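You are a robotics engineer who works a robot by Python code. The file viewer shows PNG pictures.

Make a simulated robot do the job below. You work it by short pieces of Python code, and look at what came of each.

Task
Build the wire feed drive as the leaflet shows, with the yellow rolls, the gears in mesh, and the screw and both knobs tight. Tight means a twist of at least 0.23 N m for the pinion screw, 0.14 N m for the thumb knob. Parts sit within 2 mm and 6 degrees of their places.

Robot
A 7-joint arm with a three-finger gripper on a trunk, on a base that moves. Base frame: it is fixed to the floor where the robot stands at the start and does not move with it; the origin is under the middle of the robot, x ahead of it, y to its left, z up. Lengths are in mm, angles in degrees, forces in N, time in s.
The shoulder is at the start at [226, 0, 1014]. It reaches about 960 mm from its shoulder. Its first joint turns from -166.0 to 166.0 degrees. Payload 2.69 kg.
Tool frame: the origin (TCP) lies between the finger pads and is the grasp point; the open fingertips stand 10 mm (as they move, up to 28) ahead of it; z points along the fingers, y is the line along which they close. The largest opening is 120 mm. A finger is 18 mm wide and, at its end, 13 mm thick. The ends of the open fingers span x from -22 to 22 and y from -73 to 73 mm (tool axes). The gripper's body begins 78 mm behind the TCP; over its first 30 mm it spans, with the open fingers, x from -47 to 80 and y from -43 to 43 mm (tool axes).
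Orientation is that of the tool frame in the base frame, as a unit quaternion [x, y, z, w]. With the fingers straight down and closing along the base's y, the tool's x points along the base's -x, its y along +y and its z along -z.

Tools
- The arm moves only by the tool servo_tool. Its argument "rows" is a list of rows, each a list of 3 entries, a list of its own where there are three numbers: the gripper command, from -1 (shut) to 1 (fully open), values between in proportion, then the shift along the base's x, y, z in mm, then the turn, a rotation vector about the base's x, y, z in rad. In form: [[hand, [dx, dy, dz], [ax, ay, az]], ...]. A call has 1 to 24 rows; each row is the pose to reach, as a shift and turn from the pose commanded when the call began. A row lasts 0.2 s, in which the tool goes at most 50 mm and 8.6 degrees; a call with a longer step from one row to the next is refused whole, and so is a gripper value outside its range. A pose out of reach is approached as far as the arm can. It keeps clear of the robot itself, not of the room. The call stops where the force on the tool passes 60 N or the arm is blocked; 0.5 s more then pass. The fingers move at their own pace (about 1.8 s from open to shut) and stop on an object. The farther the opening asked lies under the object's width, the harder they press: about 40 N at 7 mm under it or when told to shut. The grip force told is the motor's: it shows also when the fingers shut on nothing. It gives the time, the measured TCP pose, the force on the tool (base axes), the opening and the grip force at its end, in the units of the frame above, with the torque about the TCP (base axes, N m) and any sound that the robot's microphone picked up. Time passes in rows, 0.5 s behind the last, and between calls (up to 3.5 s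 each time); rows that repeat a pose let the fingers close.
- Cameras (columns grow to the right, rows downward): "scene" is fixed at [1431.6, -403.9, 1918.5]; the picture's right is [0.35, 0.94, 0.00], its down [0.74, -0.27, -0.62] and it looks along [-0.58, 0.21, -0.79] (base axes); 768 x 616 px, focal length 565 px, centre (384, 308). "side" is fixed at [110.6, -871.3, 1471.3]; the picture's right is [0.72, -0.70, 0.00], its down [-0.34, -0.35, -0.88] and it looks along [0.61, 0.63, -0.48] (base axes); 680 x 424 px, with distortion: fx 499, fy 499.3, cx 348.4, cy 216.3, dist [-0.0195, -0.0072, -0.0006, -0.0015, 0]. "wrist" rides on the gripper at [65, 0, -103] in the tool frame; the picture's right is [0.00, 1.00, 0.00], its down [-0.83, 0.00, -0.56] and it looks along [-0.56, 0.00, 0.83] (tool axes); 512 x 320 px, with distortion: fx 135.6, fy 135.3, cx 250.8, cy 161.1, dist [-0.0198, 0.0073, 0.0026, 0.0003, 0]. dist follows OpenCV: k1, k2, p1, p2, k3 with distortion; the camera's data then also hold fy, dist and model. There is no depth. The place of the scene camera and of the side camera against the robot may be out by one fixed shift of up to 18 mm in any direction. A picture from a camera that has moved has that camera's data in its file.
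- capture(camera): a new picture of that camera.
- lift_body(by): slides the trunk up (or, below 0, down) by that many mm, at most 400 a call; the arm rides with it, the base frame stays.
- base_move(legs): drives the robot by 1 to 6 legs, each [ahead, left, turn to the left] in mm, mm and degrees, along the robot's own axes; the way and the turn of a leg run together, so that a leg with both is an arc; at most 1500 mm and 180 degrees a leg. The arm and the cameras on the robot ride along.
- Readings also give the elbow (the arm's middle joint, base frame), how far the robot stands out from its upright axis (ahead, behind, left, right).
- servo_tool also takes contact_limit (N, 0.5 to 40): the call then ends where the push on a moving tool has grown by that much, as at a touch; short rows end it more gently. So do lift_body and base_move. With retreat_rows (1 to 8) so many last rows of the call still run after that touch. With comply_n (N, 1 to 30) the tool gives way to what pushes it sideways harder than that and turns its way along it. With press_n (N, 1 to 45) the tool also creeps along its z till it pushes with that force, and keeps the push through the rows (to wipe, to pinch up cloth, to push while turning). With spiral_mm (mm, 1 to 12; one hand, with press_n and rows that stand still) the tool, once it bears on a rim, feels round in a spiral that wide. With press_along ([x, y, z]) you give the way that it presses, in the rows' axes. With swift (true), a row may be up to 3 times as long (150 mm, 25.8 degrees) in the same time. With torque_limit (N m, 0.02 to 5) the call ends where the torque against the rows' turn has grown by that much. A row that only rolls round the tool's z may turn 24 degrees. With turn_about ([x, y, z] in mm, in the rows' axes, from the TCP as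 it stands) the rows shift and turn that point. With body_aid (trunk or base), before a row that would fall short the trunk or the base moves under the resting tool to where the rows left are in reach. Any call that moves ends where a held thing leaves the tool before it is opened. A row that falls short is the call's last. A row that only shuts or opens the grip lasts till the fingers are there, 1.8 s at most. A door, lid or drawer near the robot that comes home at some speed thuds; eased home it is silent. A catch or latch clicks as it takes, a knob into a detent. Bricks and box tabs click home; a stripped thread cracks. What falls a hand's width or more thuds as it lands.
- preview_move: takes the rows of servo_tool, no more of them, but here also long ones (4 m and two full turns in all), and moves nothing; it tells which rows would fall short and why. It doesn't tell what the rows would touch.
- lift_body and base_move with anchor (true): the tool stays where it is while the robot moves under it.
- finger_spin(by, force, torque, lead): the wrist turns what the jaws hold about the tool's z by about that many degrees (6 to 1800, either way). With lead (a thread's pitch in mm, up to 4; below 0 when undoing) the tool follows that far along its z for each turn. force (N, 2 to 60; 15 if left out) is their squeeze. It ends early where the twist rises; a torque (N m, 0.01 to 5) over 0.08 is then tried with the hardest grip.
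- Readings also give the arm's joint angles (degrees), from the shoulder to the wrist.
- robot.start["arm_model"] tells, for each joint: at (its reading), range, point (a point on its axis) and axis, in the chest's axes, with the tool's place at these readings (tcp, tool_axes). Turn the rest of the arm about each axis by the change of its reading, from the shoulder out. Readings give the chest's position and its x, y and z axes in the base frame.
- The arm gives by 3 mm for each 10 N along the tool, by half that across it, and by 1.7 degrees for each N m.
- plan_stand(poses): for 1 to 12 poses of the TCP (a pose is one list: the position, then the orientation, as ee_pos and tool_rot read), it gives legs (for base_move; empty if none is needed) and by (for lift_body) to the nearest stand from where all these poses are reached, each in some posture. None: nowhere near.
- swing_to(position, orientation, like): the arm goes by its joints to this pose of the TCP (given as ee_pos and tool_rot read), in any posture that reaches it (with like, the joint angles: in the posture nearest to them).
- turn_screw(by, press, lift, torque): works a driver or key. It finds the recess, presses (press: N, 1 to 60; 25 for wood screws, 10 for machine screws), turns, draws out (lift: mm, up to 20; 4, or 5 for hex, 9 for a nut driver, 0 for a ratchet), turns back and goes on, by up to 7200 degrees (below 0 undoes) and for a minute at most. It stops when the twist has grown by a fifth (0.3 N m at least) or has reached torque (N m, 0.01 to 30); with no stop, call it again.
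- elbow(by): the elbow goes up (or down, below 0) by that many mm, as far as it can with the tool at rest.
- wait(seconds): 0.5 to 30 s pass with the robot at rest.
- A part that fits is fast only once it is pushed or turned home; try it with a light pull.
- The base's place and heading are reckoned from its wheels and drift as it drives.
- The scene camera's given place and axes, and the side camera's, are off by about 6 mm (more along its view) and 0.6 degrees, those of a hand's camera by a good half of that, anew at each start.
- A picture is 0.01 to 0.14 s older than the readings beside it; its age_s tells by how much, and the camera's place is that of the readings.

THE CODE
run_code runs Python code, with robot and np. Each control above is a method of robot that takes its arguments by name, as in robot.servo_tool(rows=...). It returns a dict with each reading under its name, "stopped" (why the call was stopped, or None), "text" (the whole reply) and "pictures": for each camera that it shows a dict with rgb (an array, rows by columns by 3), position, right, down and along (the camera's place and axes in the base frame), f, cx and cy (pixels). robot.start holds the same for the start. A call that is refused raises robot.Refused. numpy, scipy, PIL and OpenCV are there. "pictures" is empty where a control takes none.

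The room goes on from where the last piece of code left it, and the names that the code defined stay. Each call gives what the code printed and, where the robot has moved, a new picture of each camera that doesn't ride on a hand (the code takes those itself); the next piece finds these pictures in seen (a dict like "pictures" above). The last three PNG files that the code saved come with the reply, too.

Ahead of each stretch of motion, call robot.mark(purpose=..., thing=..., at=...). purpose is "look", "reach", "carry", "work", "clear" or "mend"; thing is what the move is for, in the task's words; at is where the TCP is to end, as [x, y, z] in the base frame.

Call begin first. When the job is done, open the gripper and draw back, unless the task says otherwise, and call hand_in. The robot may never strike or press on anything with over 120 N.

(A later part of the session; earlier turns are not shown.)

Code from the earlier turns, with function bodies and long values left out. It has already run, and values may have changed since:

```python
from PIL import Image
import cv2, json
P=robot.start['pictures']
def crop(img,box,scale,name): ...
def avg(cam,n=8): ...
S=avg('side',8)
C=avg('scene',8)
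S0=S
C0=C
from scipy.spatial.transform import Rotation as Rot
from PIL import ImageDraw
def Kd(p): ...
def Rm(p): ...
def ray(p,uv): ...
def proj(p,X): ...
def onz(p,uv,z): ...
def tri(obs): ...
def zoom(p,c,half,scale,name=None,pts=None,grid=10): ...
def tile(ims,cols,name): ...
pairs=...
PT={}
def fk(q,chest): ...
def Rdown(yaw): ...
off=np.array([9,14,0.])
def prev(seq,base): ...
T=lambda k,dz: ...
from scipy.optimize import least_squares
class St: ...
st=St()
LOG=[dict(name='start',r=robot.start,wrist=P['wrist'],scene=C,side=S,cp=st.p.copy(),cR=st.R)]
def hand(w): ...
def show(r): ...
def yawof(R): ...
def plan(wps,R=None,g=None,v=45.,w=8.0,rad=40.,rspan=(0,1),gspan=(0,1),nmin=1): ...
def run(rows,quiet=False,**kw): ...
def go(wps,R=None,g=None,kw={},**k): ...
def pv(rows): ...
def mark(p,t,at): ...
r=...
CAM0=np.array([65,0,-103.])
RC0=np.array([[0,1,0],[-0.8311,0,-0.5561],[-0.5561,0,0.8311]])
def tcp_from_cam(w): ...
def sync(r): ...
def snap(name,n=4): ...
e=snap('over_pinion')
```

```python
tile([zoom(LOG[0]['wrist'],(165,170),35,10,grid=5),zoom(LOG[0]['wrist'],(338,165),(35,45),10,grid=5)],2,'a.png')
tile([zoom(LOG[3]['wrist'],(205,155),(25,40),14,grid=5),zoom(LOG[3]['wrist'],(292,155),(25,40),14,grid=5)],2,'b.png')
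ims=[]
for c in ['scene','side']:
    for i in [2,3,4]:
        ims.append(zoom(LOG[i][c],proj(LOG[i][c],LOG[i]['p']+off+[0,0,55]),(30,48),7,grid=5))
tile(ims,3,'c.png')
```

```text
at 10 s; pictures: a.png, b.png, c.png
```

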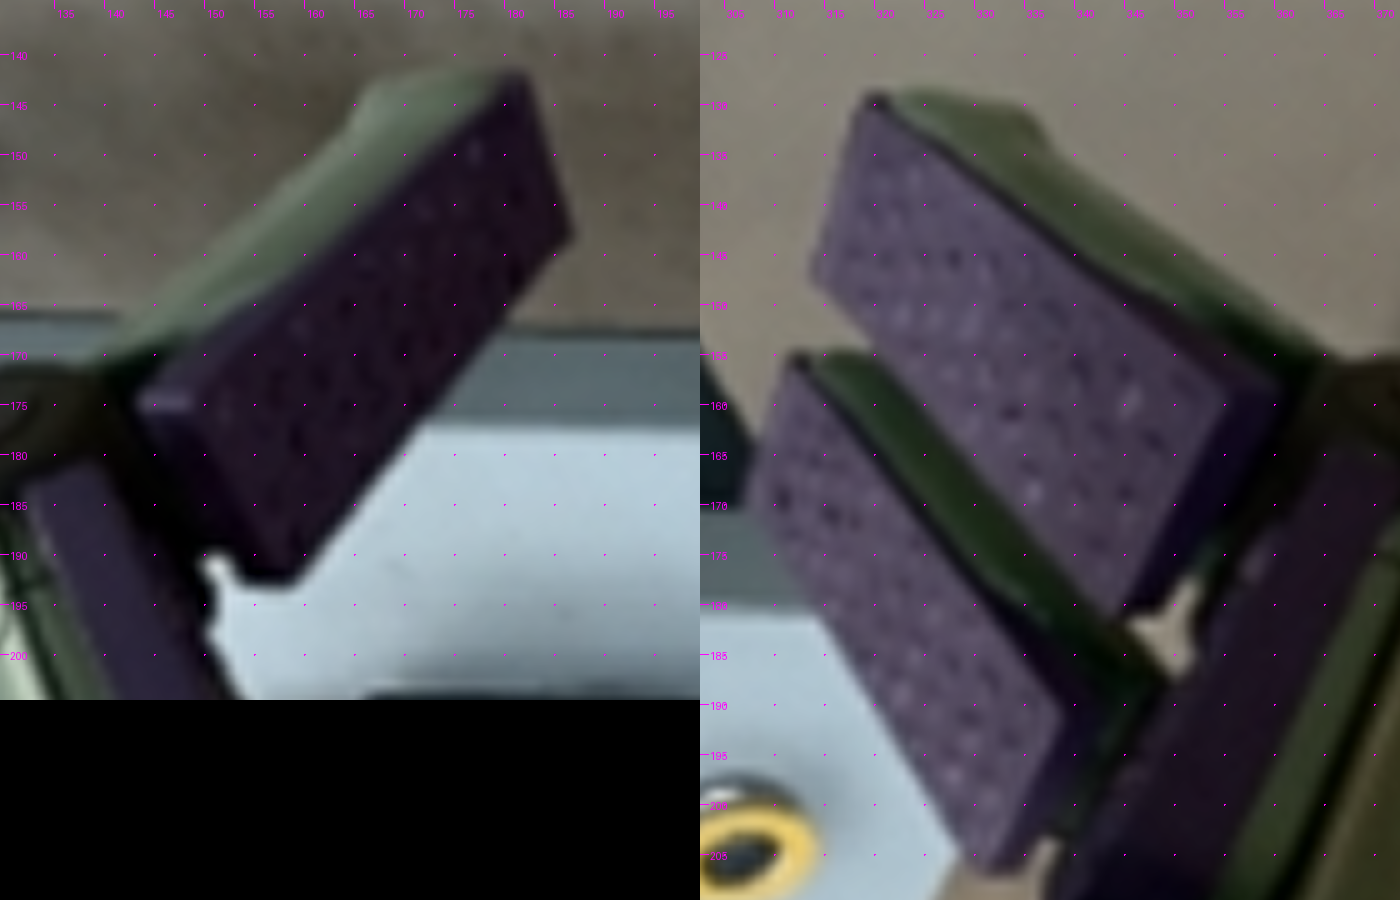

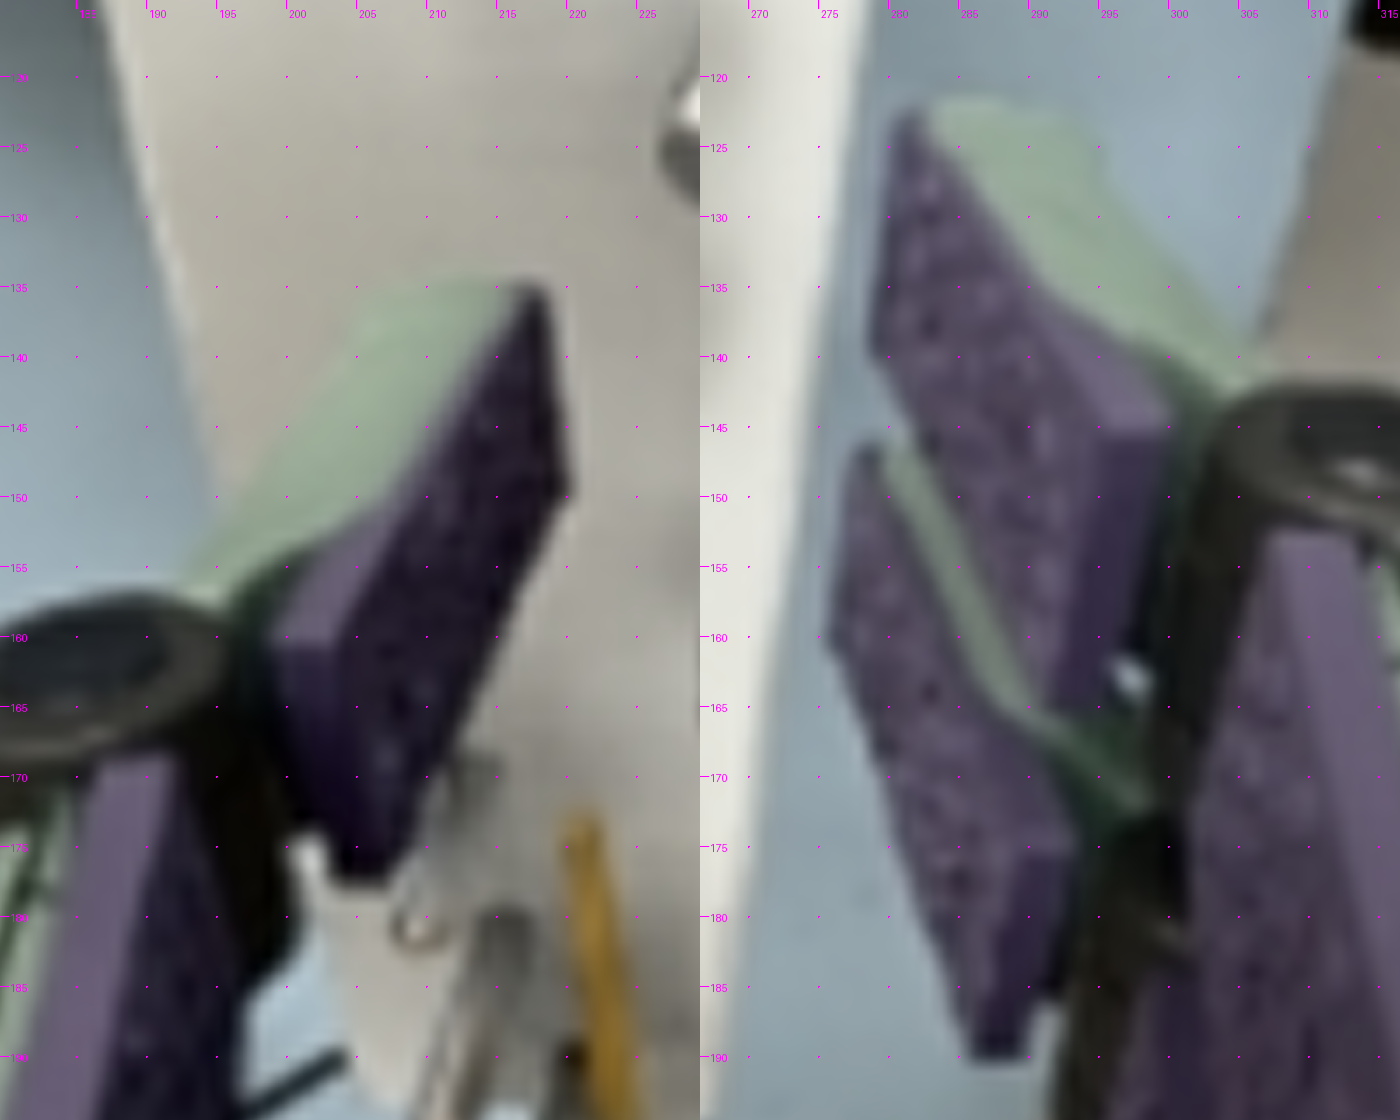

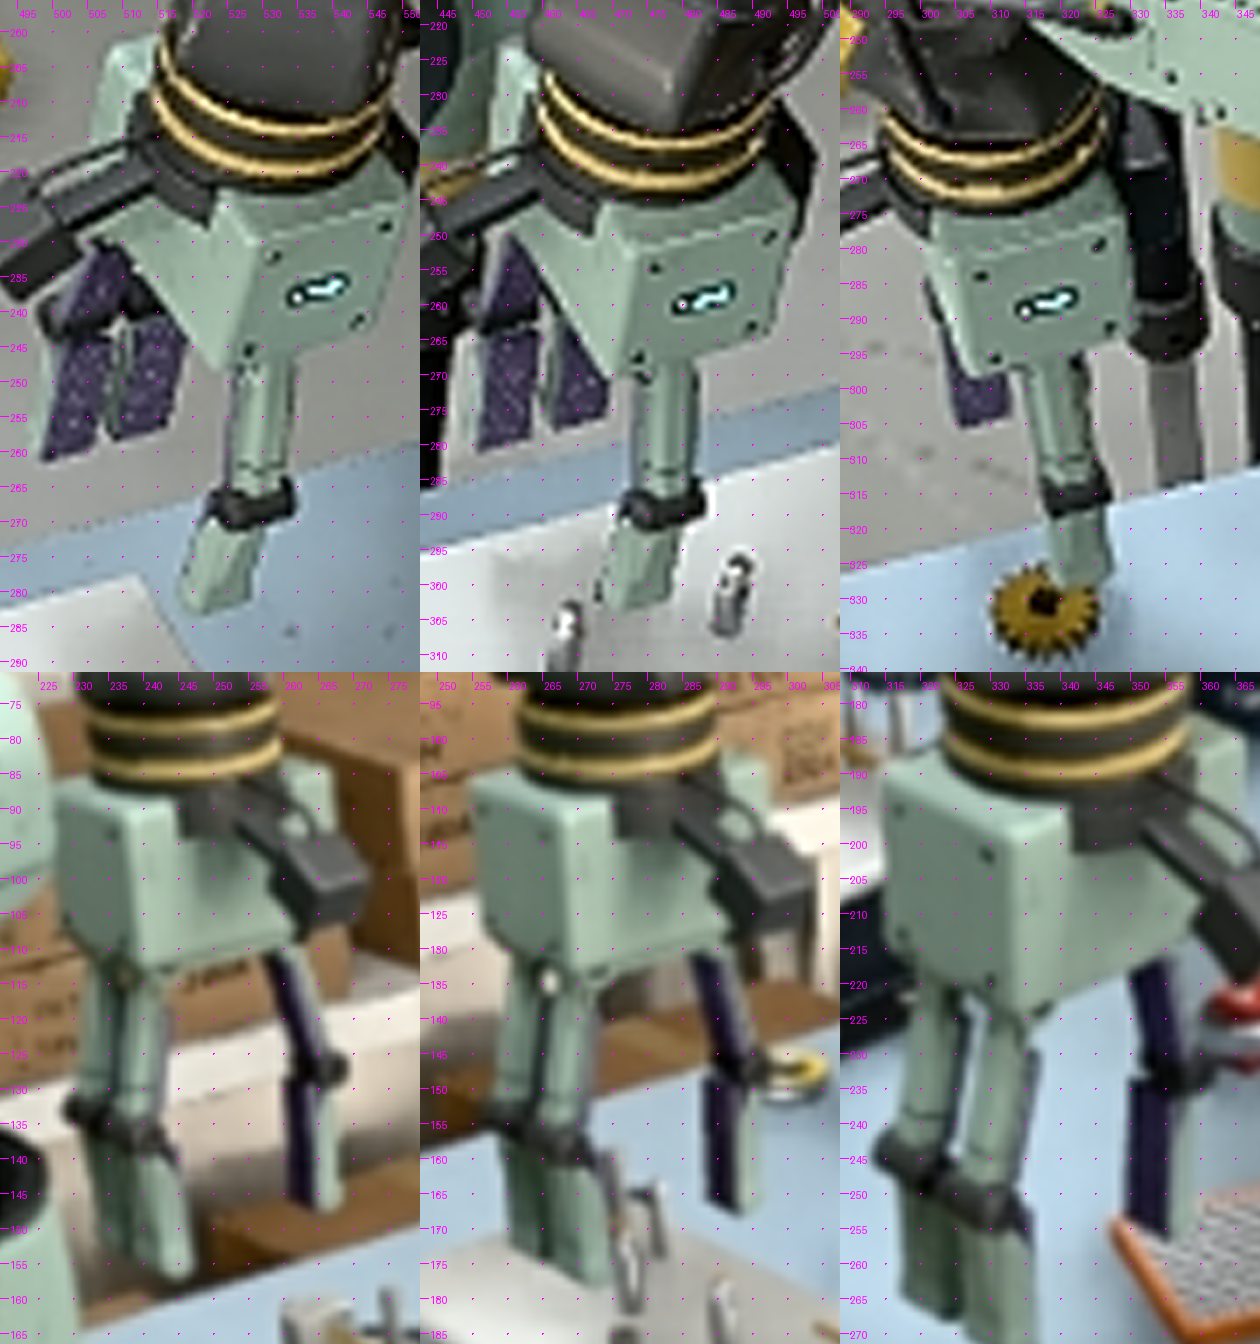

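```python
def views(names,idx,half=12,sc=10,name='a.png',cols=6,X=None):
    ims=[]
    for i in idx:
        for k in names:
            w=LOG[i]['wrist'];x=(PT[k]-off) if X is None else X[k];uv=proj(w,x)
            if (x-w['position'])@w['along']>20 and 3<uv[0]<509 and 3<uv[1]<232:
                im=zoom(w,uv,half,sc,grid=5);ImageDraw.Draw(im).text((40,im.height-14),f'{i} {k}',fill=(255,0,0));ims.append(im)
    tile(ims,cols,name)
views(['pinion top','roll1 top','roll2 top','screw top','plate c2','shaft top','tubeR tip','gear1 top','gear2 top','arm1 big','arm2 big','arm2 small','arm2 rivet'],[2,3,4])
```

```text
at 10 s; pictures: a.png
```

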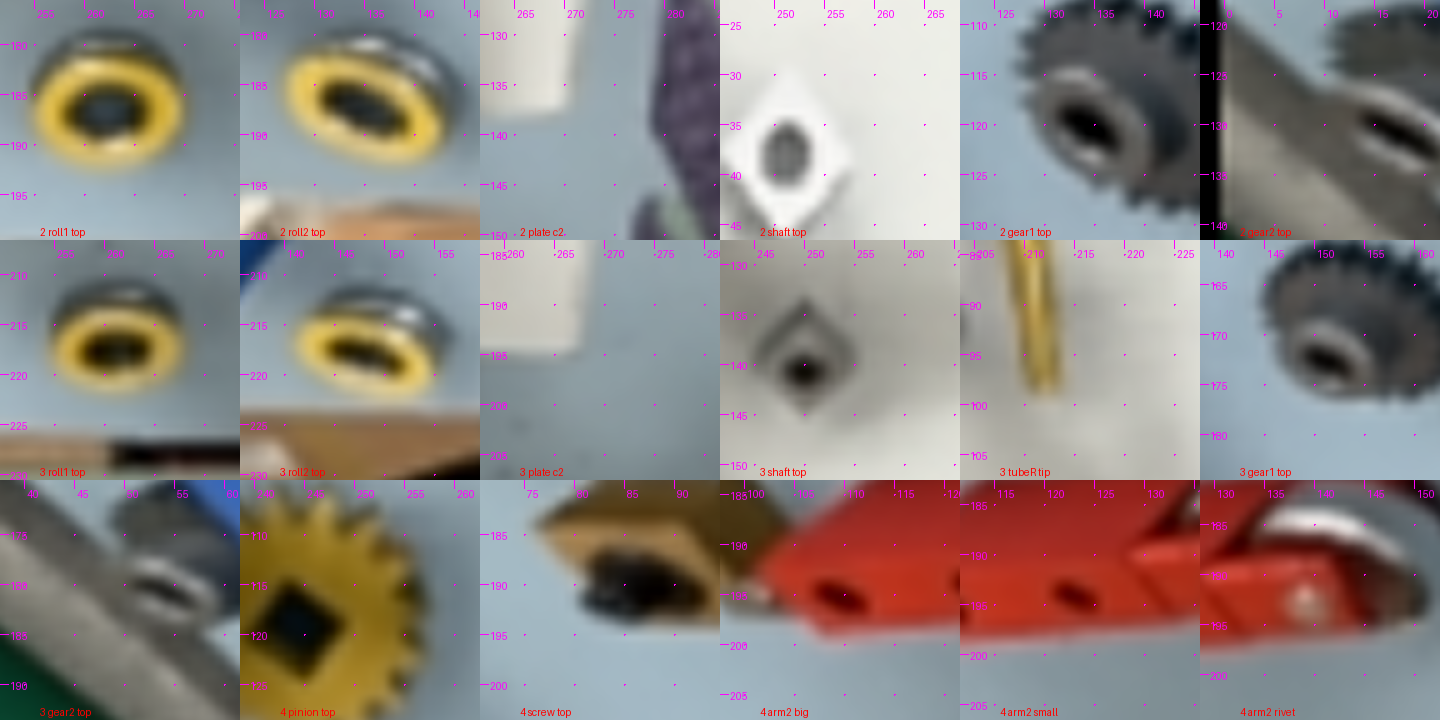

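```python
OBS=[] # (point, cam, idx, uv, sigma)
for k,(a,b) in pairs.items():
    if k in('finger1 tip','finger2 tip','led','leaf2 topL','leaf1 topL'):continue
    s=0.25 if ('arm' in k or k in('pinion top','roll1 top','roll2 top')) else 0.7
    OBS.append((k,'scene',0,a,0.25 if k in('shaft top','gear1 top','gear2 top') else s));OBS.append((k,'side',0,b,s))
for k,i,uv,s in [('roll1 top',2,(262.2,186.8),.25),('roll2 top',2,(135,187.4),.25),('plate c2',2,(270,137.8),.4),('shaft top',2,(251.15,37.9),.15),('gear1 top',2,(134.5,119.9),.3),('gear2 top',2,(17.7,130.8),.6),
 ('roll1 top',3,(261.2,217.7),.25),('roll2 top',3,(148,218.1),.25),('plate c2',3,(267.3,195),.4),('shaft top',3,(249.95,140.55),.2),('tubeR tip',3,(212,98.8),.5),('gear1 top',3,(151.2,172.7),.3),('gear2 top',3,(54.2,181),.6),
 ('pinion top',4,(244.15,119.55),.2),('screw top',4,(83.5,191.6),.7),('arm2 big',4,(109.7,195.3),.3),('arm2 small',4,(123.2,194.1),.3),('arm2 rivet',4,(139.2,193),.4)]:
    OBS.append((k,'wrist',i,uv,s))
# points riding on the tool seen by fixed cameras
TOBS=[('led','scene',0,(469.5,156.5),.4),('led','side',0,(140.8,136.4),.3),('led','scene',2,(536.6,237.0),.3),('led','scene',3,(483.2,259.0),.3),('led','scene',4,(318.0,287.9),.3),
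('s1','scene',0,(468.0,145.2),.3),('s1','side',0,(131,130.4),.3),('s1','scene',2,(530.5,232.3),.3),('s1','scene',3,(476.1,254.7),.3),('s1','scene',4,(308.7,284),.3),
('s2','scene',0,(474,153.9),.3),('s2','side',0,(146.8,126.5),.3),('s2','scene',2,(546.5,227.9),.3),('s2','scene',3,(492.5,250.3),.3),('s2','scene',4,(325.5,279.4),.3),
('s3','scene',0,(466,158.6),.3),('s3','side',0,(134.5,146.7),.3),('s3','scene',2,(527.2,245.5),.3),('s3','scene',3,(473.8,267.5),.3),('s3','scene',4,(310.7,295.7),.3),
('s4','scene',0,(472,167),.3),('s4','side',0,(150,142.7),.3),('s4','scene',2,(542.7,241.3),.3),('s4','scene',3,(490,263.2),.3),('s4','scene',4,(327,291.3),.3)]
# pad corners: (side, x nominal, heel?, opening key, cam, idx, uv, sigma)
FOB=[]
for op,L in [(120.2,[(-1,9,0,(182.3,141.7)),(-1,-9,0,(186.9,158.6)),(-1,9,1,(148.6,175.6)),(-1,-9,1,(159.3,193.2)),(1,22,0,(319,128.7)),(1,4,0,(313.5,147.8)),(1,22,1,(355.2,159.5)),(1,-4,0,(311.3,154.8)),(1,-22,0,(306.9,170.2)),(1,-4,1,(338.7,190.6)),(1,-22,1,(329.6,206.8))]),
 (60.6,[(-1,9,0,(218.4,134.7)),(-1,-9,0,(220.3,150.2)),(-1,9,1,(203,160.4)),(-1,-9,1,(207.2,177.7)),(1,22,0,(280.6,122.2)),(1,4,0,(278.6,139.9)),(1,22,1,(295,145.5)),(1,-4,0,(277.5,146.2)),(1,-22,0,(275.7,160.8)),(1,-4,1,(289.1,175.2)),(1,-22,1,(285.7,190.4))])]:
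    for sd,x,h,uv in L: FOB.append((sd,x,h,op,'wrist',3,uv,0.5))
for sd,x,c,i,uv in [(1,22,'scene',2,(497.3,261.5)),(1,-22,'scene',2,(515.5,256.6)),(1,22,'scene',3,(450.6,281)),(1,-22,'scene',3,(469.3,276.2)),(1,22,'scene',4,(305.5,305.8))]:
    FOB.append((sd,x,0,60.6,c,i,uv,0.5))
def adj(p,d,R=None,pp=(0,0)):
    q=dict(p);dR=Rot.from_rotvec(np.radians(d[3:6]) if R is None else R.apply(np.radians(d[3:6])))
    U,_,Vt=np.linalg.svd(Rm(p));M=U@Vt
    q['position']=p['position']+(d[:3] if R is None else R.apply(d[:3]))
    q['right'],q['down'],q['along']=dR.apply(M);q['cx']=p['cx']+pp[0];q['cy']=p['cy']+pp[1]
    return q
def fproj(p,X):
    Xc=(np.asarray(X,float)-p['position'])@Rm(p).T;x=Xc[...,0]/Xc[...,2];y=Xc[...,1]/Xc[...,2]
    k1,k2,p1,p2,k3=p.get('dist',np.zeros(5));r2=x*x+y*y;f=1+k1*r2+k2*r2*r2
    return np.stack([p['f']*(x*f+2*p1*x*y+p2*(r2+2*x*x))+p['cx'],p.get('fy',p['f'])*(y*f+p1*(r2+2*y*y)+2*p2*x*y)+p['cy']],-1)
CAL={};XW={};ZP={}
def bundle(verbose=True,sp=0.35,sr=0.06):
    names=sorted({o[0] for o in OBS});tn=sorted({o[0] for o in TOBS});ops=sorted({f[3] for f in FOB})
    fr=sorted({o[2] for o in OBS if o[1]=='wrist'}|{o[2] for o in TOBS}|{f[5] for f in FOB})
    blocks=[('wrist',np.zeros(6)),('scene',np.zeros(6)),('side',np.zeros(6)),('com',np.zeros(3)),('pp',np.zeros(2)),('pre',np.zeros(3)),('fg',np.array([40.,0,0]))]
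    blocks+=[(('z',o),np.array([10. if o>110 else 25.])) for o in ops]+[(('f',i),np.zeros(6)) for i in fr]
    blocks+=[(('t',k),np.array([0,-43,-110.])) for k in tn]+[(('X',k),XW[k] if k in XW else PT[k]-off) for k in names]
    x0=np.concatenate([CAL.get(k,v) for k,v in blocks]);sl={};n=0
    for k,v in blocks: sl[k]=slice(n,n+len(v));n+=len(v)
    def res(x,lab=None):
        V={k:x[s] for k,s in sl.items()};out=[]
        cams={'scene':adj(C0,V['scene']),'side':adj(S0,V['side'])};W={};TP={}
        for i in fr:
            e=LOG[i];d=V[('f',i)];dR=Rot.from_rotvec(np.radians(d[3:]));p=e['p']+d[:3];R=dR*e['R']
            if i<2:
                Rz=Rot.from_euler('z',V['pre'][2],degrees=True);p=Rz.apply(p)+[V['pre'][0],V['pre'][1],0];R=Rz*R
            TP[i]=(p,R.as_matrix());W[i]=mkcam(e['wrist'],p,R,V)
        def add(l,r,s):
            out.append(r/s)
            if lab is not None: lab.append((l,r,s))
        for k,c,i,uv,s in OBS: add((k,c,i),fproj(W[i] if c=='wrist' else cams[c],V[('X',k)])-uv,s)
        for k,c,i,uv,s in TOBS: add((k,c,i),fproj(W[i] if c=='wrist' else cams[c],TP[i][0]+TP[i][1]@V[('t',k)])-uv,s)
        for sd,xx,h,op,c,i,uv,s in FOB:
            cen=0 if sd<0 else 13*np.sign(xx)
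            X=np.array([xx-np.sign(xx-cen)*V['fg'][1],sd*(op/2+V['fg'][2]),V[('z',op)][0]-h*V['fg'][0]])
            add(('pad',sd,xx,h,op,c,i),fproj(W[i] if c=='wrist' else cams[c],TP[i][0]+TP[i][1]@X)-uv,s)
        out+=[V['wrist']/[2.5,2.5,2.5,.3,.3,.3],(V['scene']-np.r_[V['com'],0,0,0])/[5,5,5,.5,.5,.5],(V['side']-np.r_[V['com'],0,0,0])/[5,5,5,.5,.5,.5],V['com']/10,(V['pp']+.4)/.3,V['pre']/[5,5,.5],V['fg'][1:]/.7,(V[('z',120.2)]-9.7)/.6]
        for i in fr: out.append(V[('f',i)]/[sp,sp,sp,sr,sr,sr])
        for k,(z,s) in ZP.items(): out.append(np.array([(V[('X',k)][2]-z)/s]))
        return np.concatenate(out)
    sol=least_squares(res,x0,loss='soft_l1',f_scale=2.,max_nfev=25)
    cov=np.linalg.pinv(sol.jac.T@sol.jac);sd=np.sqrt(np.diag(cov))
    for k,s in sl.items():
        CAL[k]=sol.x[s]
        if k[0]=='X':XW[k[1]]=sol.x[s]
        if verbose is True or (verbose and (k in verbose or k[-1] in verbose)): print(k,sol.x[s],'+-',sd[s])
    lab=[];r=res(sol.x,lab);print('chi2',(r**2).sum(),'dof',len(r)-len(x0))
    for l,r,s in lab:
        if np.abs(r/s).max()>2.5:print('  big',l,r)
def mkcam(w,p,R,V=None):
    V=CAL if V is None else V
    q=dict(w);q['position']=p+R.apply(CAM0+V['wrist'][:3]);q['right'],q['down'],q['along']=(R*Rot.from_rotvec(np.radians(V['wrist'][3:]))).apply(RC0)
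    q['cx']=w['cx']+V['pp'][0];q['cy']=w['cy']+V['pp'][1];return q
def WC(i=-1):
    e=LOG[i];d=CAL.get(('f',i%len(LOG)),np.zeros(6));return mkcam(e['wrist'],e['p']+d[:3],Rot.from_rotvec(np.radians(d[3:]))*e['R'])
def WT(i=-1): return mkcam(LOG[i]['wrist'],np.zeros(3),Rot.identity())
def SC(i=-1): return adj(LOG[i]['scene'],CAL['scene'])
def SD(i=-1): return adj(LOG[i]['side'],CAL['side'])
import time;t0=time.time();bundle();print(time.time()-t0)
```

```text
wrist [-1.17  2.7  -1.8   0.42  0.22 -0.05] +- [0.44 0.44 0.95 0.16 0.16 0.12]
scene [-6.93 -0.86 -3.66 -0.07 -0.17  0.59] +- [3.74 3.39 2.81 0.13 0.18 0.13]
side [-5.65 -2.76  6.82 -0.5   0.09 -0.12] +- [2.92 1.95 2.81 0.12 0.17 0.11]
com [-2.94 -0.86  0.55] +- [4.18 3.86 4.31]
pp [-0.51 -0.39] +- [0.27 0.28]
pre [ 3.07 -0.48 -0.26] +- [1.61 3.27 0.38]
fg [48.59 -0.02  1.91] +- [0.46 0.15 0.31]
('z', 60.6) [26.32] +- [0.76]
('z', 120.2) [9.27] +- [0.64]
('f', 0) [ 0.01 -0.01  0.05 -0.    0.    0.  ] +- [0.35 0.35 0.34 0.06 0.06 0.06]
('f', 2) [-0.99 -0.46 -0.03  0.08 -0.02 -0.04] +- [0.61 0.38 0.31 0.07 0.06 0.06]
('f', 3) [ 1.27  0.26 -0.2  -0.04  0.03  0.02] +- [0.55 0.3  0.32 0.06 0.06 0.05]
('f', 4) [-0.06 -0.15  0.29 -0.02 -0.01 -0.01] +- [0.34 0.35 0.38 0.06 0.06 0.06]
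('t', 'led') [   1.14  -41.46 -111.24] +- [0.81 1.26 1.45]
('t', 's1') [  18.04  -40.43 -128.71] +- [0.82 1.27 1.43]
('t', 's2') [ -15.77  -41.11 -129.21] +- [0.81 1.22 1.4 ]
('t', 's3') [ 17.8  -40.68 -92.92] +- [0.79 1.22 1.44]
('t', 's4') [-15.89 -41.49 -93.43] +- [0.79 1.18 1.41]
('X', 'arm1 big') [ 680.82 -398.08  890.88] +- [0.81 0.82 1.38]
('X', 'arm1 rivet') [ 667.19 -452.38  890.79] +- [0.84 0.85 1.41]
('X', 'arm1 small') [ 674.61 -422.32  890.43] +- [0.81 0.83 1.39]
('X', 'arm2 big') [ 908.77 -166.17  890.26] +- [0.78 0.81 1.29]
('X', 'arm2 rivet') [ 852.23 -173.07  890.62] +- [0.74 0.79 1.25]
('X', 'arm2 small') [ 882.83 -169.27  890.25] +- [0.75 0.79 1.26]
('X', 'axleL bot') [776.93  64.95 937.49] +- [1.55 1.72 2.07]
('X', 'axleR bot') [775.9    9.17 937.22] +- [1.52 1.64 2.03]
('X', 'axleR top') [775.16   8.82 968.68] +- [1.54 1.61 2.01]
('X', 'gear1 top') [975.54 147.84 882.8 ] +- [0.93 0.98 1.35]
('X', 'gear2 top') [1214.29  172.45  883.38] +- [1.17 1.32 1.84]
('X', 'knob1 top') [ 668.61 -625.48  879.8 ] +- [1.64 1.31 2.11]
('X', 'pinion top') [ 669.4  -294.3   871.49] +- [0.48 0.63 1.31]
('X', 'plate c1') [713.81 -83.52 933.15] +- [1.51 1.63 1.97]
('X', 'plate c2') [720.34 158.17 935.78] +- [0.88 1.21 1.73]
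('X', 'roll1 top') [719.27 329.03 872.68] +- [1.12 1.37 1.48]
('X', 'roll2 top') [1069.17  337.37  872.79] +- [1.22 1.4  1.66]
('X', 'screw top') [ 962.19 -167.13  882.75] +- [1.37 1.26 1.66]
('X', 'shaft top') [754.29  37.49 947.54] +- [0.69 0.59 1.1 ]
('X', 'table corner') [647.29 400.12 857.65] +- [1.93 2.62 2.56]
('X', 'tubeR tip') [796.13 -16.63 953.55] +- [0.84 0.78 1.78]
chi2 247.9378855444949 dof 144
  big ('shaft top', 'wrist', 2) [-1.37  0.01]
  big ('pad', -1, -9, 1, 120.2, 'wrist', 3) [0.1  1.83]
  big ('pad', -1, -9, 1, 60.6, 'wrist', 3) [0.5 1.5]
5.028249263763428
at 10 s; pictures: none, as the robot has not moved
```

```python
def cmp(idx):
  for i in idx:
    e=LOG[i];r=e['r'];t,R,_=fk(r['joint angles'],np.zeros(3));A=np.array(r['chest axes']).T
    print(i,'cmd',e['cp'],'ee',r['ee_pos']-e['cp'],'cam',tcp_from_cam(e['wrist'])[0]-e['cp'],'fk',A@t+[433,0,1013.1]-e['cp'],'chest',r['chest position'],r['trunk travel left (down, up)'][1],r['robot x, y, heading'],'yaw',round(yawof(e['cR']),2),round(yawof(Rot.from_quat(r['tool_rot'])),2),round(yawof(tcp_from_cam(e['wrist'])[1]),2))
cmp([2,3,4])
def ortho(p,c,half,sc=12,circles=(),pts=None,grid=5):
    # top-down view on plane z=c[2]; picture up = +x, picture left = +y
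    n=int(2*half*sc);a=(np.arange(n)+.5)/sc-half
    X=np.stack([c[0]-a[:,None]+0*a[None,:],c[1]-a[None,:]+0*a[:,None],np.full((n,n),c[2])],-1)
    uv=fproj(p,X).astype(np.float32)
    im=Image.fromarray(cv2.remap(p['rgb'],uv[...,0],uv[...,1],cv2.INTER_CUBIC));D=ImageDraw.Draw(im)
    Tt=lambda x,y:((c[1]-y+half)*sc-.5,(c[0]-x+half)*sc-.5)
    if grid:
        for x in np.arange(np.ceil((c[0]-half)/grid)*grid,c[0]+half,grid):
            u,v=Tt(x,c[1]);D.line([0,v,6,v],fill=(255,0,255));D.text((8,v-5),f'{x:.0f}',fill=(255,0,255))
            for y in np.arange(np.ceil((c[1]-half)/grid)*grid,c[1]+half,grid):
                u,v=Tt(x,y);D.ellipse([u-.6,v-.6,u+.6,v+.6],fill=(255,0,255))
        for y in np.arange(np.ceil((c[1]-half)/grid)*grid,c[1]+half,grid):
            u,v=Tt(c[0],y);D.line([u,0,u,6],fill=(255,0,255));D.text((u+2,6),f'{y:.0f}',fill=(255,0,255))
    for r in circles:
        for t in np.linspace(0,2*np.pi,40,endpoint=False):
            u,v=Tt(c[0]+r*np.cos(t),c[1]+r*np.sin(t));D.ellipse([u-.6,v-.6,u+.6,v+.6],fill=(0,255,0))
    if pts is not None:
        for q in pts:
            u,v=Tt(q[0],q[1]);D.ellipse([u-1.2,v-1.2,u+1.2,v+1.2],fill=(0,255,0))
    return im
from scipy.ndimage import map_coordinates
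from scipy.optimize import minimize
def samp(g,uv): return map_coordinates(g,[uv[...,1],uv[...,0]],order=1,mode='nearest')
def fitshape(p,c,shape,size,ang=0.,win=None,chan=None,blur=0.7):
    # two-level model of a disc or square on plane z=c[2]
    g=p['rgb'].astype(float);g=g.mean(2) if chan is None else g@np.array(chan,float)
    uv0=fproj(p,np.array(c,float));U,V=np.meshgrid(np.arange(-30,31)+int(uv0[0]),np.arange(-30,31)+int(uv0[1]))
    ok=(U>=0)&(V>=0)&(U<g.shape[1])&(V<g.shape[0]);U=U[ok];V=V[ok]
    K,d=Kd(p);xy=cv2.undistortPointsIter(np.stack([U,V],-1).astype(float).reshape(-1,1,2),K,d,None,None,(3,50,1e-10)).reshape(-1,2)
    v=np.c_[xy,np.ones(len(xy))]@Rm(p);X=p['position']+v*((c[2]-p['position'][2])/v[:,2])[:,None]
    def sdf(x,X):
        dx=X[:,0]-x[0];dy=X[:,1]-x[1]
        if shape=='disc': return np.hypot(dx,dy)-x[2]/2
        a=np.radians(x[3]);return np.maximum(abs(dx*np.cos(a)+dy*np.sin(a)),abs(-dx*np.sin(a)+dy*np.cos(a)))-x[2]/2
    x=np.array([c[0],c[1],size,ang,blur]);win=win or 2.5
    for it in range(3):
        m=abs(sdf(x,X))<win;Xm=X[m];I=g[V[m],U[m]]
        def res(x):
            s=1/(1+np.exp(np.clip(-sdf(x,Xm)/(abs(x[4])*.6),-30,30)));dx=Xm[:,0]-c[0];dy=Xm[:,1]-c[1]
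            A=np.c_[s,1-s,s*dx,s*dy];return np.r_[A@np.linalg.lstsq(A,I,rcond=None)[0]-I,1e-3*(x[3]-ang)]
        sol=least_squares(res,x);x=sol.x
    return np.r_[x,np.sqrt(np.mean(sol.fun**2))]
print('pinion',fitshape(WC(4),XW['pinion top'],'sq',10,50))
print('shaft hole',fitshape(WC(2),XW['shaft top'],'disc',5,win=2),fitshape(WC(3),XW['shaft top'],'disc',5,win=2))
print('shaft sq',fitshape(WC(2),XW['shaft top']-[1.3,0,0],'sq',10,45,win=1.6))
tile([ortho(WC(4),XW['pinion top'],25,circles=[18]),ortho(WC(2),XW['shaft top'],25),ortho(WC(3),XW['shaft top'],25),ortho(SD(0),XW['pinion top'],25)],2,'a.png')
```

```text
2 cmd [ 754.2  132.  1033.2] ee [0. 0. 0.] cam [0.81 0.58 0.39] fk [ 0.15 -0.11  0.01] chest [432.4, -1.0, 1013.1] 22.0 [308.2, 3.0, 0.3] yaw 90.32 90.32 90.64
3 cmd [ 755.   20. 1012.] ee [-0.2 -0.5  0.9] cam [-1.43  1.29  0.78] fk [-1.04  0.56  0.26] chest [432.7, -1.1, 1012.9] 22.0 [304.9, -0.2, 0.0] yaw 90.0 89.84 90.15
4 cmd [ 663. -285.  945.] ee [0.5 0.2 1.2] cam [-0.31  1.    0.71] fk [-0.81 -0.67  1.16] chest [432.7, -1.0, 1012.7] 22.0 [304.9, -0.2, 0.0] yaw 90.0 90.0 90.16
pinion [ 669.44 -294.42    9.64   53.79    0.92    6.83]
shaft hole [752.81  37.56   5.18   0.     0.5    6.07] [753.83  37.84   4.49  -0.     1.49   5.27]
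shaft sq [752.71  37.33  10.27  42.22   0.34   9.46]
at 10 s; pictures: a.png
```

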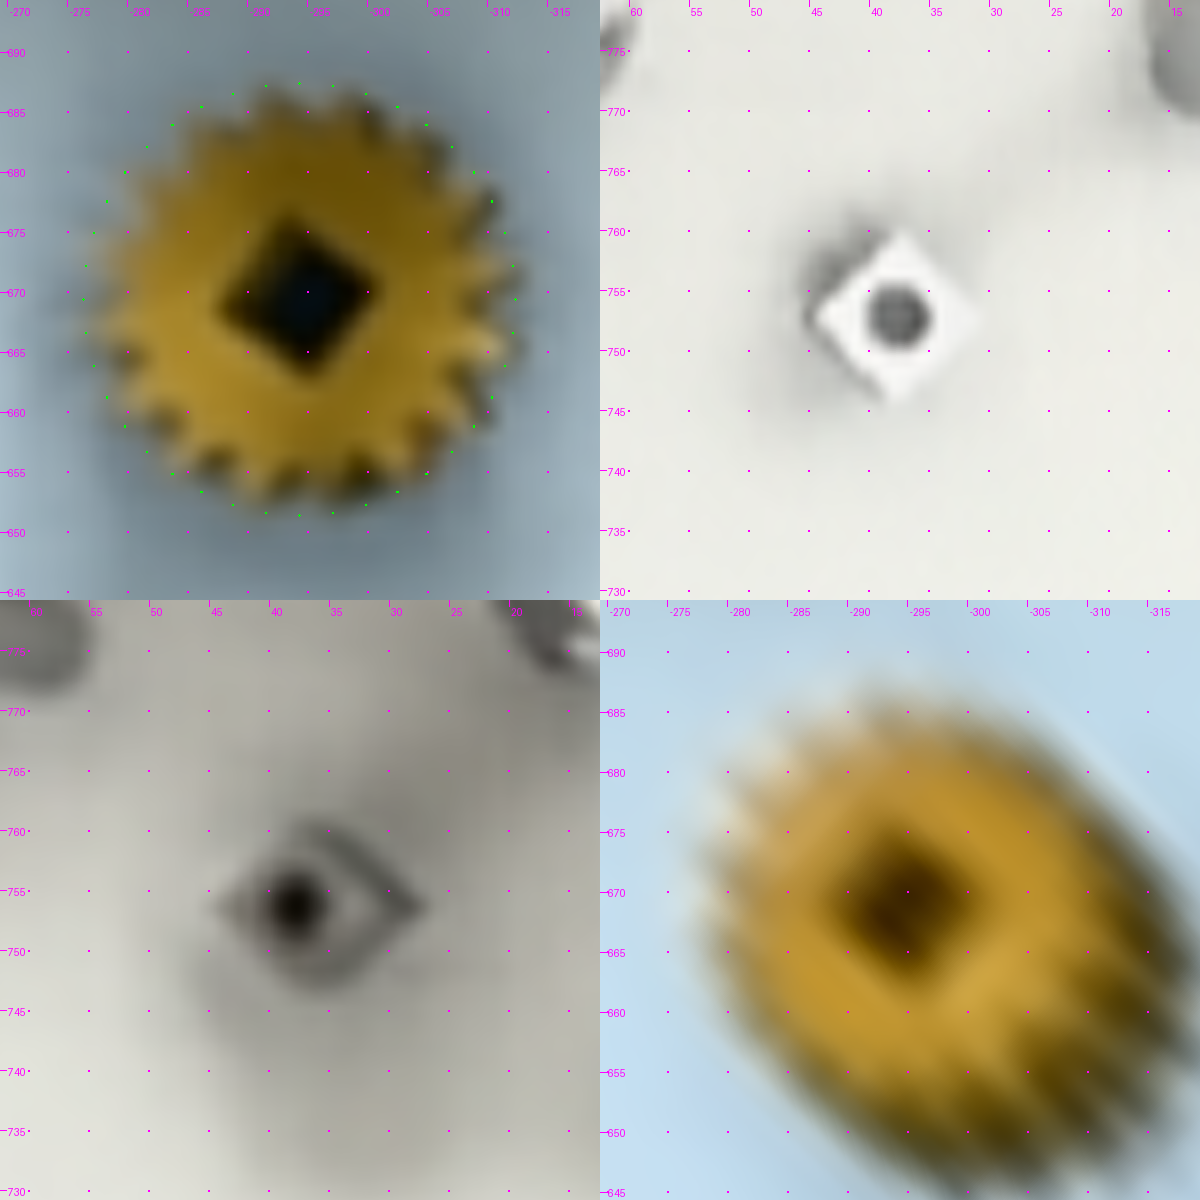

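```python
def est(r,w):
    pc,Rc=tcp_from_cam(w);Re=Rot.from_quat(r['tool_rot'])
    t,R,_=fk(r['joint angles'],np.zeros(3));A=np.array(r['chest axes']).T
    pf=A@t+np.array(r['chest position'])+[0.85,1.5,0.4]
    Rc=Rc*Rot.from_euler('z',0.27,degrees=True)
    return (pc+np.array(r['ee_pos'])+pf)/3, Rot.concatenate([Rc,Re]).mean()
for e in LOG: e['p'],e['R']=est(e['r'],e['wrist'])
def sync(r):
    st.r=r; st.p,st.R=est(r,robot.capture(camera='wrist')['pictures']['wrist'])
def snap(name,n=4):
    e=dict(name=name,r=st.r,cp=st.p.copy(),cR=st.R)
    for c in ['wrist','scene','side']: e[c]=avg(c,n)
    e['p'],e['R']=est(e['r'],e['wrist'])
    print(f"[{len(LOG)}] {name}: cmd {st.p} yaw {yawof(st.R):.2f} | est {e['p']} yaw {yawof(e['R']):.2f} tilt {e['R'].as_matrix()[:2,2]*57.3}")
    LOG.append(e); return e
bundle(['wrist','pinion top','shaft top',2,3,4],sp=0.45)
mark('reach','pinion',[669.4,-294.4,892])
go([(669.4,-294.4,925),(669.4,-294.4,906)],R=98.8,g=50)
e=snap('pinion_near');cmp([5])
f=fitshape(WC(5),XW['pinion top'],'sq',10,53);print(f)
tile([zoom(e['wrist'],(250,150),(60,60),6),ortho(WC(5),XW['pinion top'],30,circles=[18])],2,'a.png')
```

```text
wrist [-1.74  2.11 -0.05  0.34  0.09 -0.32] +- [0.43 0.43 0.9  0.17 0.16 0.12]
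('f', 2) [-0.15 -0.33  0.03  0.08 -0.05  0.03] +- [0.37 0.43 0.39 0.07 0.06 0.05]
('f', 3) [ 0.48  0.68 -0.31 -0.05  0.02  0.01] +- [0.36 0.4  0.39 0.06 0.05 0.05]
('f', 4) [-0.29 -0.22  0.15 -0.   -0.   -0.02] +- [0.45 0.45 0.44 0.06 0.06 0.06]
('X', 'pinion top') [ 669.52 -293.97  869.78] +- [0.56 0.68 1.29]
('X', 'shaft top') [753.49  38.28 945.36] +- [0.42 0.62 1.09]
chi2 126.4098340072081 dof 144
  big ('pad', -1, -9, 1, 120.2, 'wrist', 3) [0.01 1.46]
  big ('pad', 1, -22, 1, 120.2, 'wrist', 3) [-0.21  1.27]
  big ('pad', -1, -9, 1, 60.6, 'wrist', 3) [0.84 1.34]
t: 11.3 | ee_pos: [667.8, -296.5, 905.3] | tool_rot: [0.759, -0.652, -0.002, -0.002] | force: [0.0, -0.4, 0.5] | moment: [-0.01, 0.0, -0.05] | opening: 50.2 | grasp_force: 0.1 | joint angles: [-5.4, 108.0, 73.9, 133.1, 65.8, 89.3, -48.5] | elbow: [871.6, -0.7, 1134.8]
   >> joints allow a turn about the tool's z of: [230.0, -130.0]
[5] pinion_near: cmd [ 669.4 -294.4  906. ] yaw 98.80 | est [ 668.13 -295.24  905.43] yaw 98.65 tilt [-0.06  0.36]
5 cmd [ 669.4 -294.4  906. ] ee [-1.6 -2.1 -0.7] cam [-1.72  0.23 -0.94] fk [-1.03 -1.16 -0.09] chest [432.7, -1.0, 1012.7] 22.0 [304.9, -0.2, 0.0] yaw 98.8 98.67 98.91
[ 668.87 -294.87   10.11   53.36    0.68    4.82]
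at 11 s; pictures: scene, side, a.png
```

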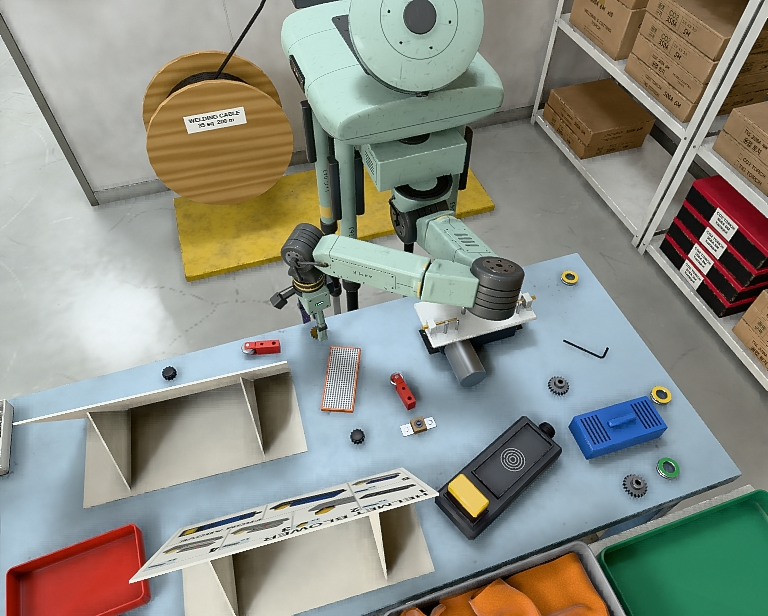

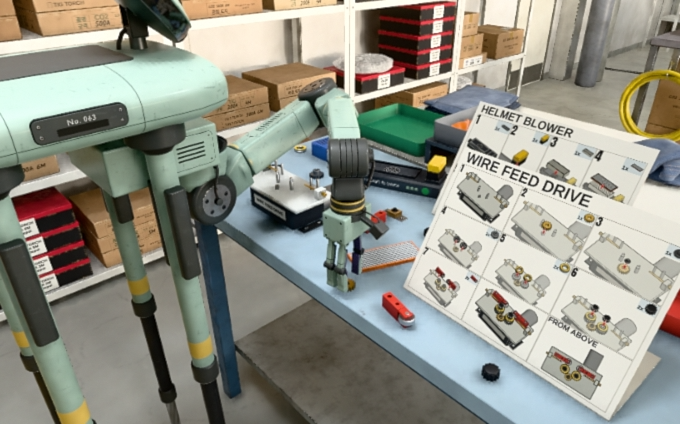

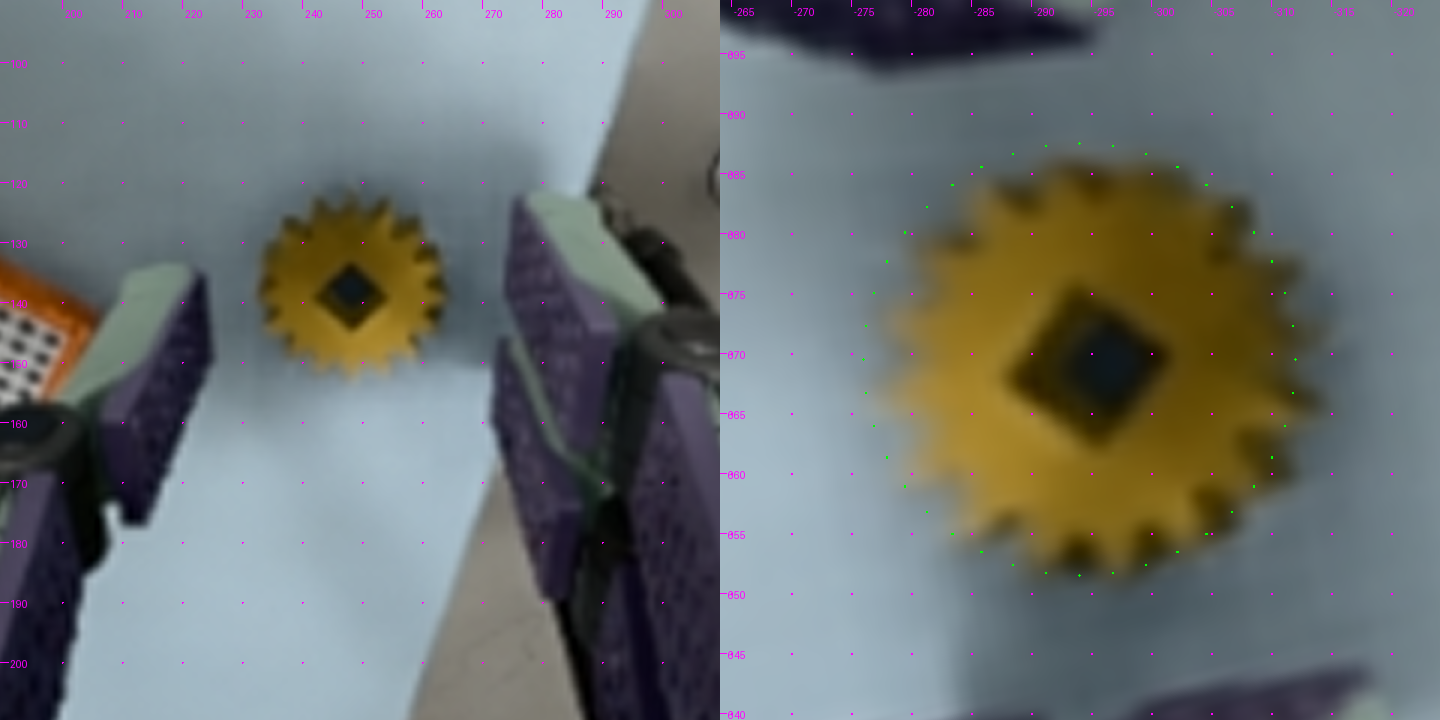

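```python
OBS.append(('pinion top','wrist',5,tuple(fproj(WC(5),np.r_[f[:2],XW['pinion top'][2]])),.15))
def line(to,step,g=None,R=None):
    to=np.array(to,float);n=max(1,int(np.ceil(np.linalg.norm(to-st.p)/step)))
    R=st.R if R is None else R;rv=(R*st.R.inv()).as_rotvec()
    return [(st.g if g is None else g,st.p+(to-st.p)*(i+1)/n,Rot.from_rotvec(rv*(i+1)/n)*st.R) for i in range(n)]
rows=[(46,np.array([669.8,-294.2,z]),Rdown(98.6)) for z in [902,897,893,891,889.5,888.5,887.5,886.5,885.5,884.5,883.5]]
r=run(rows,contact_limit=3)
e=snap('pinion_touch');cmp([6])
f=fitshape(WC(6),XW['pinion top'],'sq',10,53);print(f)
tile([zoom(e['wrist'],(250,150),(60,60),6),zoom(e['side'],(347,275),30,12)],2,'a.png')
```

```text
(synced)
t: 13.8 | ee_pos: [670.6, -294.5, 887.6] | tool_rot: [0.756, -0.654, 0.0, 0.0] | force: [-0.5, 1.2, 0.8] | moment: [-0.01, 0.02, -0.02] | opening: 46.6 | grasp_force: 0.1 | joint angles: [-5.6, 106.9, 76.4, 134.4, 68.4, 87.6, -48.5] | elbow: [875.6, -1.1, 1127.2]
   >> joints allow a turn about the tool's z of: [220.0, -130.0]
   >> stopped in row 10: the force on the tool changed by as much as was asked; the commanded pose now lies on the row's line, as far along as the tool got
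   STOPPED stopped in row 10: the force on the tool changed by as much as was asked; the commanded pose now lies on the row's line, as far along as the tool got
[6] pinion_touch: cmd [ 669.59 -294.54  887.78] yaw 98.25 | est [ 669.59 -294.54  887.78] yaw 98.25 tilt [-0.03  0.08]
6 cmd [ 669.59 -294.54  887.78] ee [ 1.01  0.04 -0.18] cam [-1.21 -0.1   0.11] fk [-0.35 -0.44  0.07] chest [432.7, -1.0, 1012.7] 23.0 [304.9, -0.2, 0.0] yaw 98.25 98.28 98.49
[ 669.48 -294.7    10.1    54.12    0.64    6.02]
at 14 s; pictures: scene, side, a.png
```

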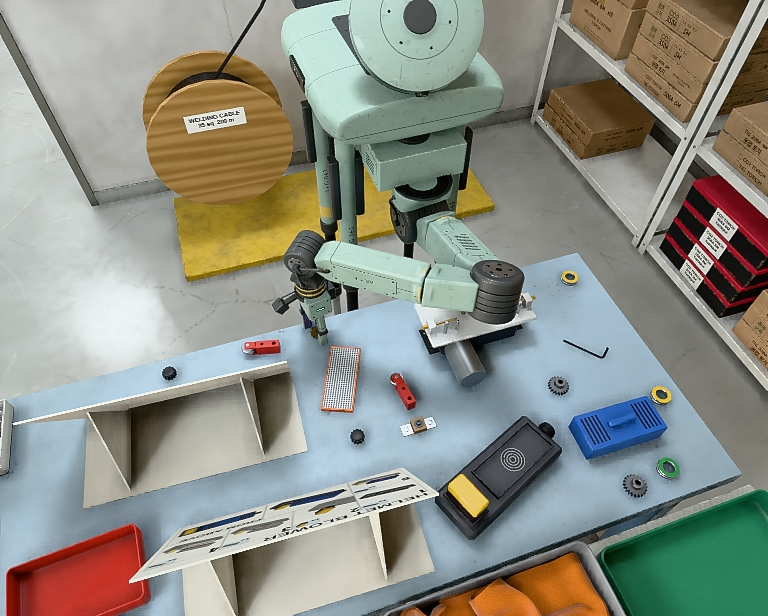

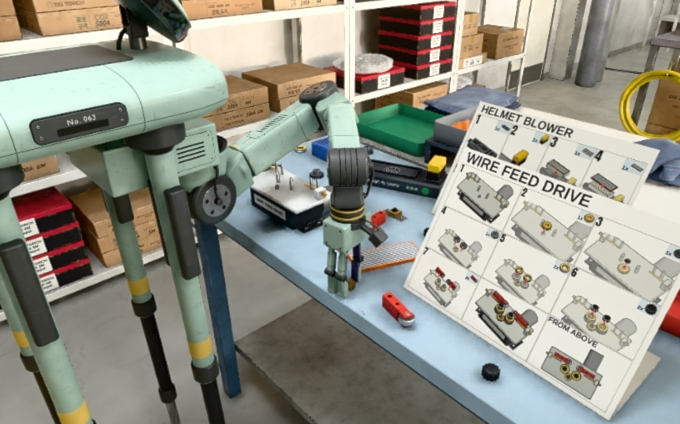

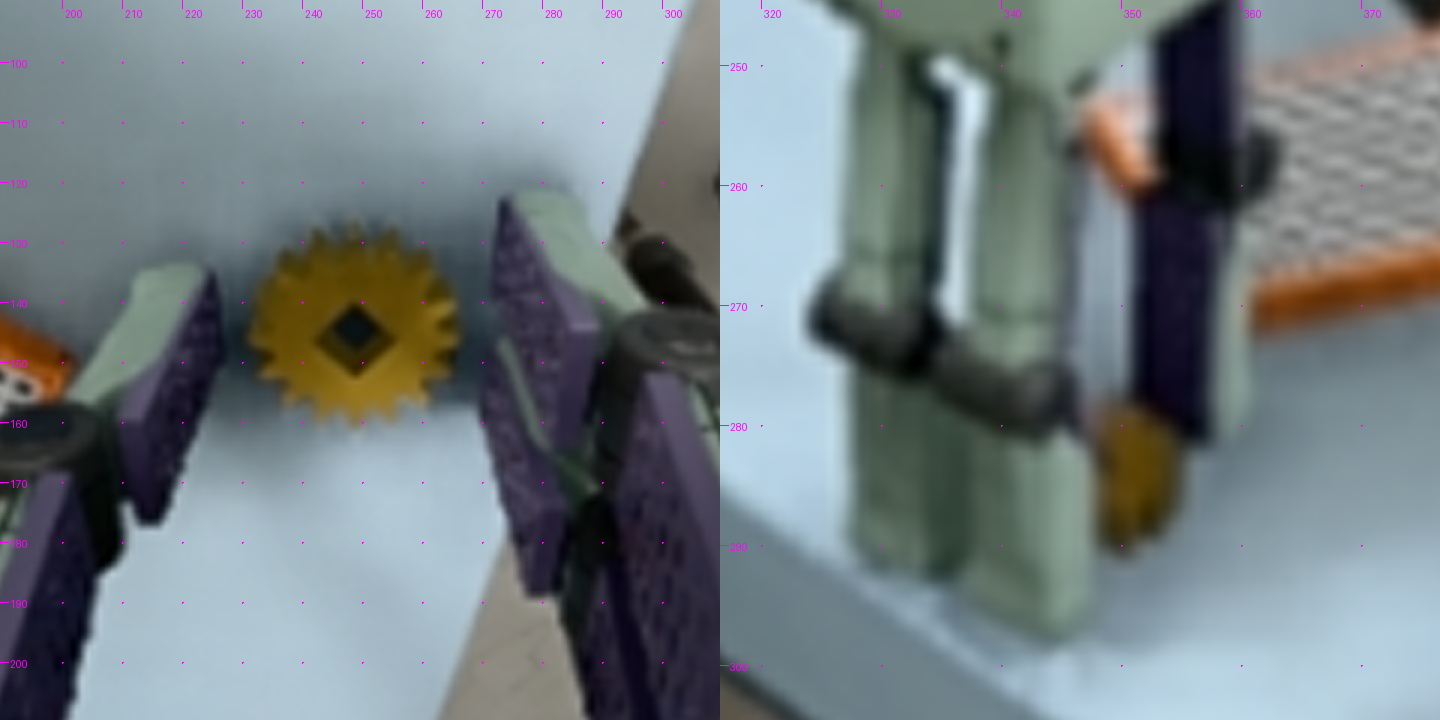

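```python
OBS.append(('pinion top','wrist',6,tuple(fproj(WC(6),np.r_[f[:2],XW['pinion top'][2]])),.15))
p=st.p+[0,0,2.2]
r=run([(46,p,st.R),(27,p,st.R),(27,p,st.R)])
e=snap('pinion_grip')
def WL(i=-1): # wrist camera in a frame at the TCP, axes as for yaw 90
    return mkcam(LOG[i]['wrist'],np.zeros(3),Rdown(90))
zt=XW['pinion top'][2]-e['p'][2];print(zt)
print(fitshape(WL(),[0,0,zt],'sq',10,45))
if 30<r['opening']<37:
    mark('carry','pinion',[753.5,38,966])
    go([(672,-292,975),(740,-150,1015),(753.5,38,1015),(753.5,38,998)],R=88.3,rad=45)
    e=snap('pinion_over')
    print(fitshape(WL(),[0,0,zt],'sq',10,45))
tile([zoom(LOG[7]['wrist'],(250,150),(50,50),7),zoom(e['wrist'],(250,150),(50,50),7),zoom(e['side'],(277,175),25,14),zoom(e['scene'],(470,295),25,14)],2,'a.png')
```

```text
t: 15.0 | ee_pos: [667.4, -295.3, 890.4] | tool_rot: [0.756, -0.654, 0.0, 0.0] | force: [0.2, -0.3, -0.2] | moment: [0.0, 0.0, 0.0] | opening: 34.4 | grasp_force: 39.0 | joint angles: [-5.3, 107.1, 76.1, 134.3, 68.1, 87.8, -48.6] | elbow: [878.1, 0.7, 1130.0]
   >> mean force: [0.59, -0.33, 0.35]
   >> joints allow a turn about the tool's z of: [220.0, -130.0]
[7] pinion_grip: cmd [ 669.59 -294.54  889.98] yaw 98.25 | est [ 667.91 -295.09  890.11] yaw 98.27 tilt [0.03 0.07]
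-20.334736250463607
[-0.58  0.35 10.15 45.57  0.63  5.67]
t: 18.1 | ee_pos: [754.5, 38.7, 997.3] | tool_rot: [-0.698, 0.716, -0.002, 0.0] | force: [-0.1, 0.3, 0.0] | moment: [-0.04, 0.01, -0.02] | opening: 34.4 | grasp_force: 38.7 | joint angles: [-86.8, 105.9, 47.7, 139.9, 46.7, 101.7, 27.7] | elbow: [575.4, 339.1, 1132.3]
   >> joints allow a turn about the tool's z of: [150.0, -20.0]
[8] pinion_over: cmd [753.5  38.  998. ] yaw 88.30 | est [754.14  38.08 998.15] yaw 88.50 tilt [ 0.15 -0.14]
[-0.66 -1.88  6.99 44.87  0.66  3.54]
at 18 s; pictures: scene, side, a.png
```

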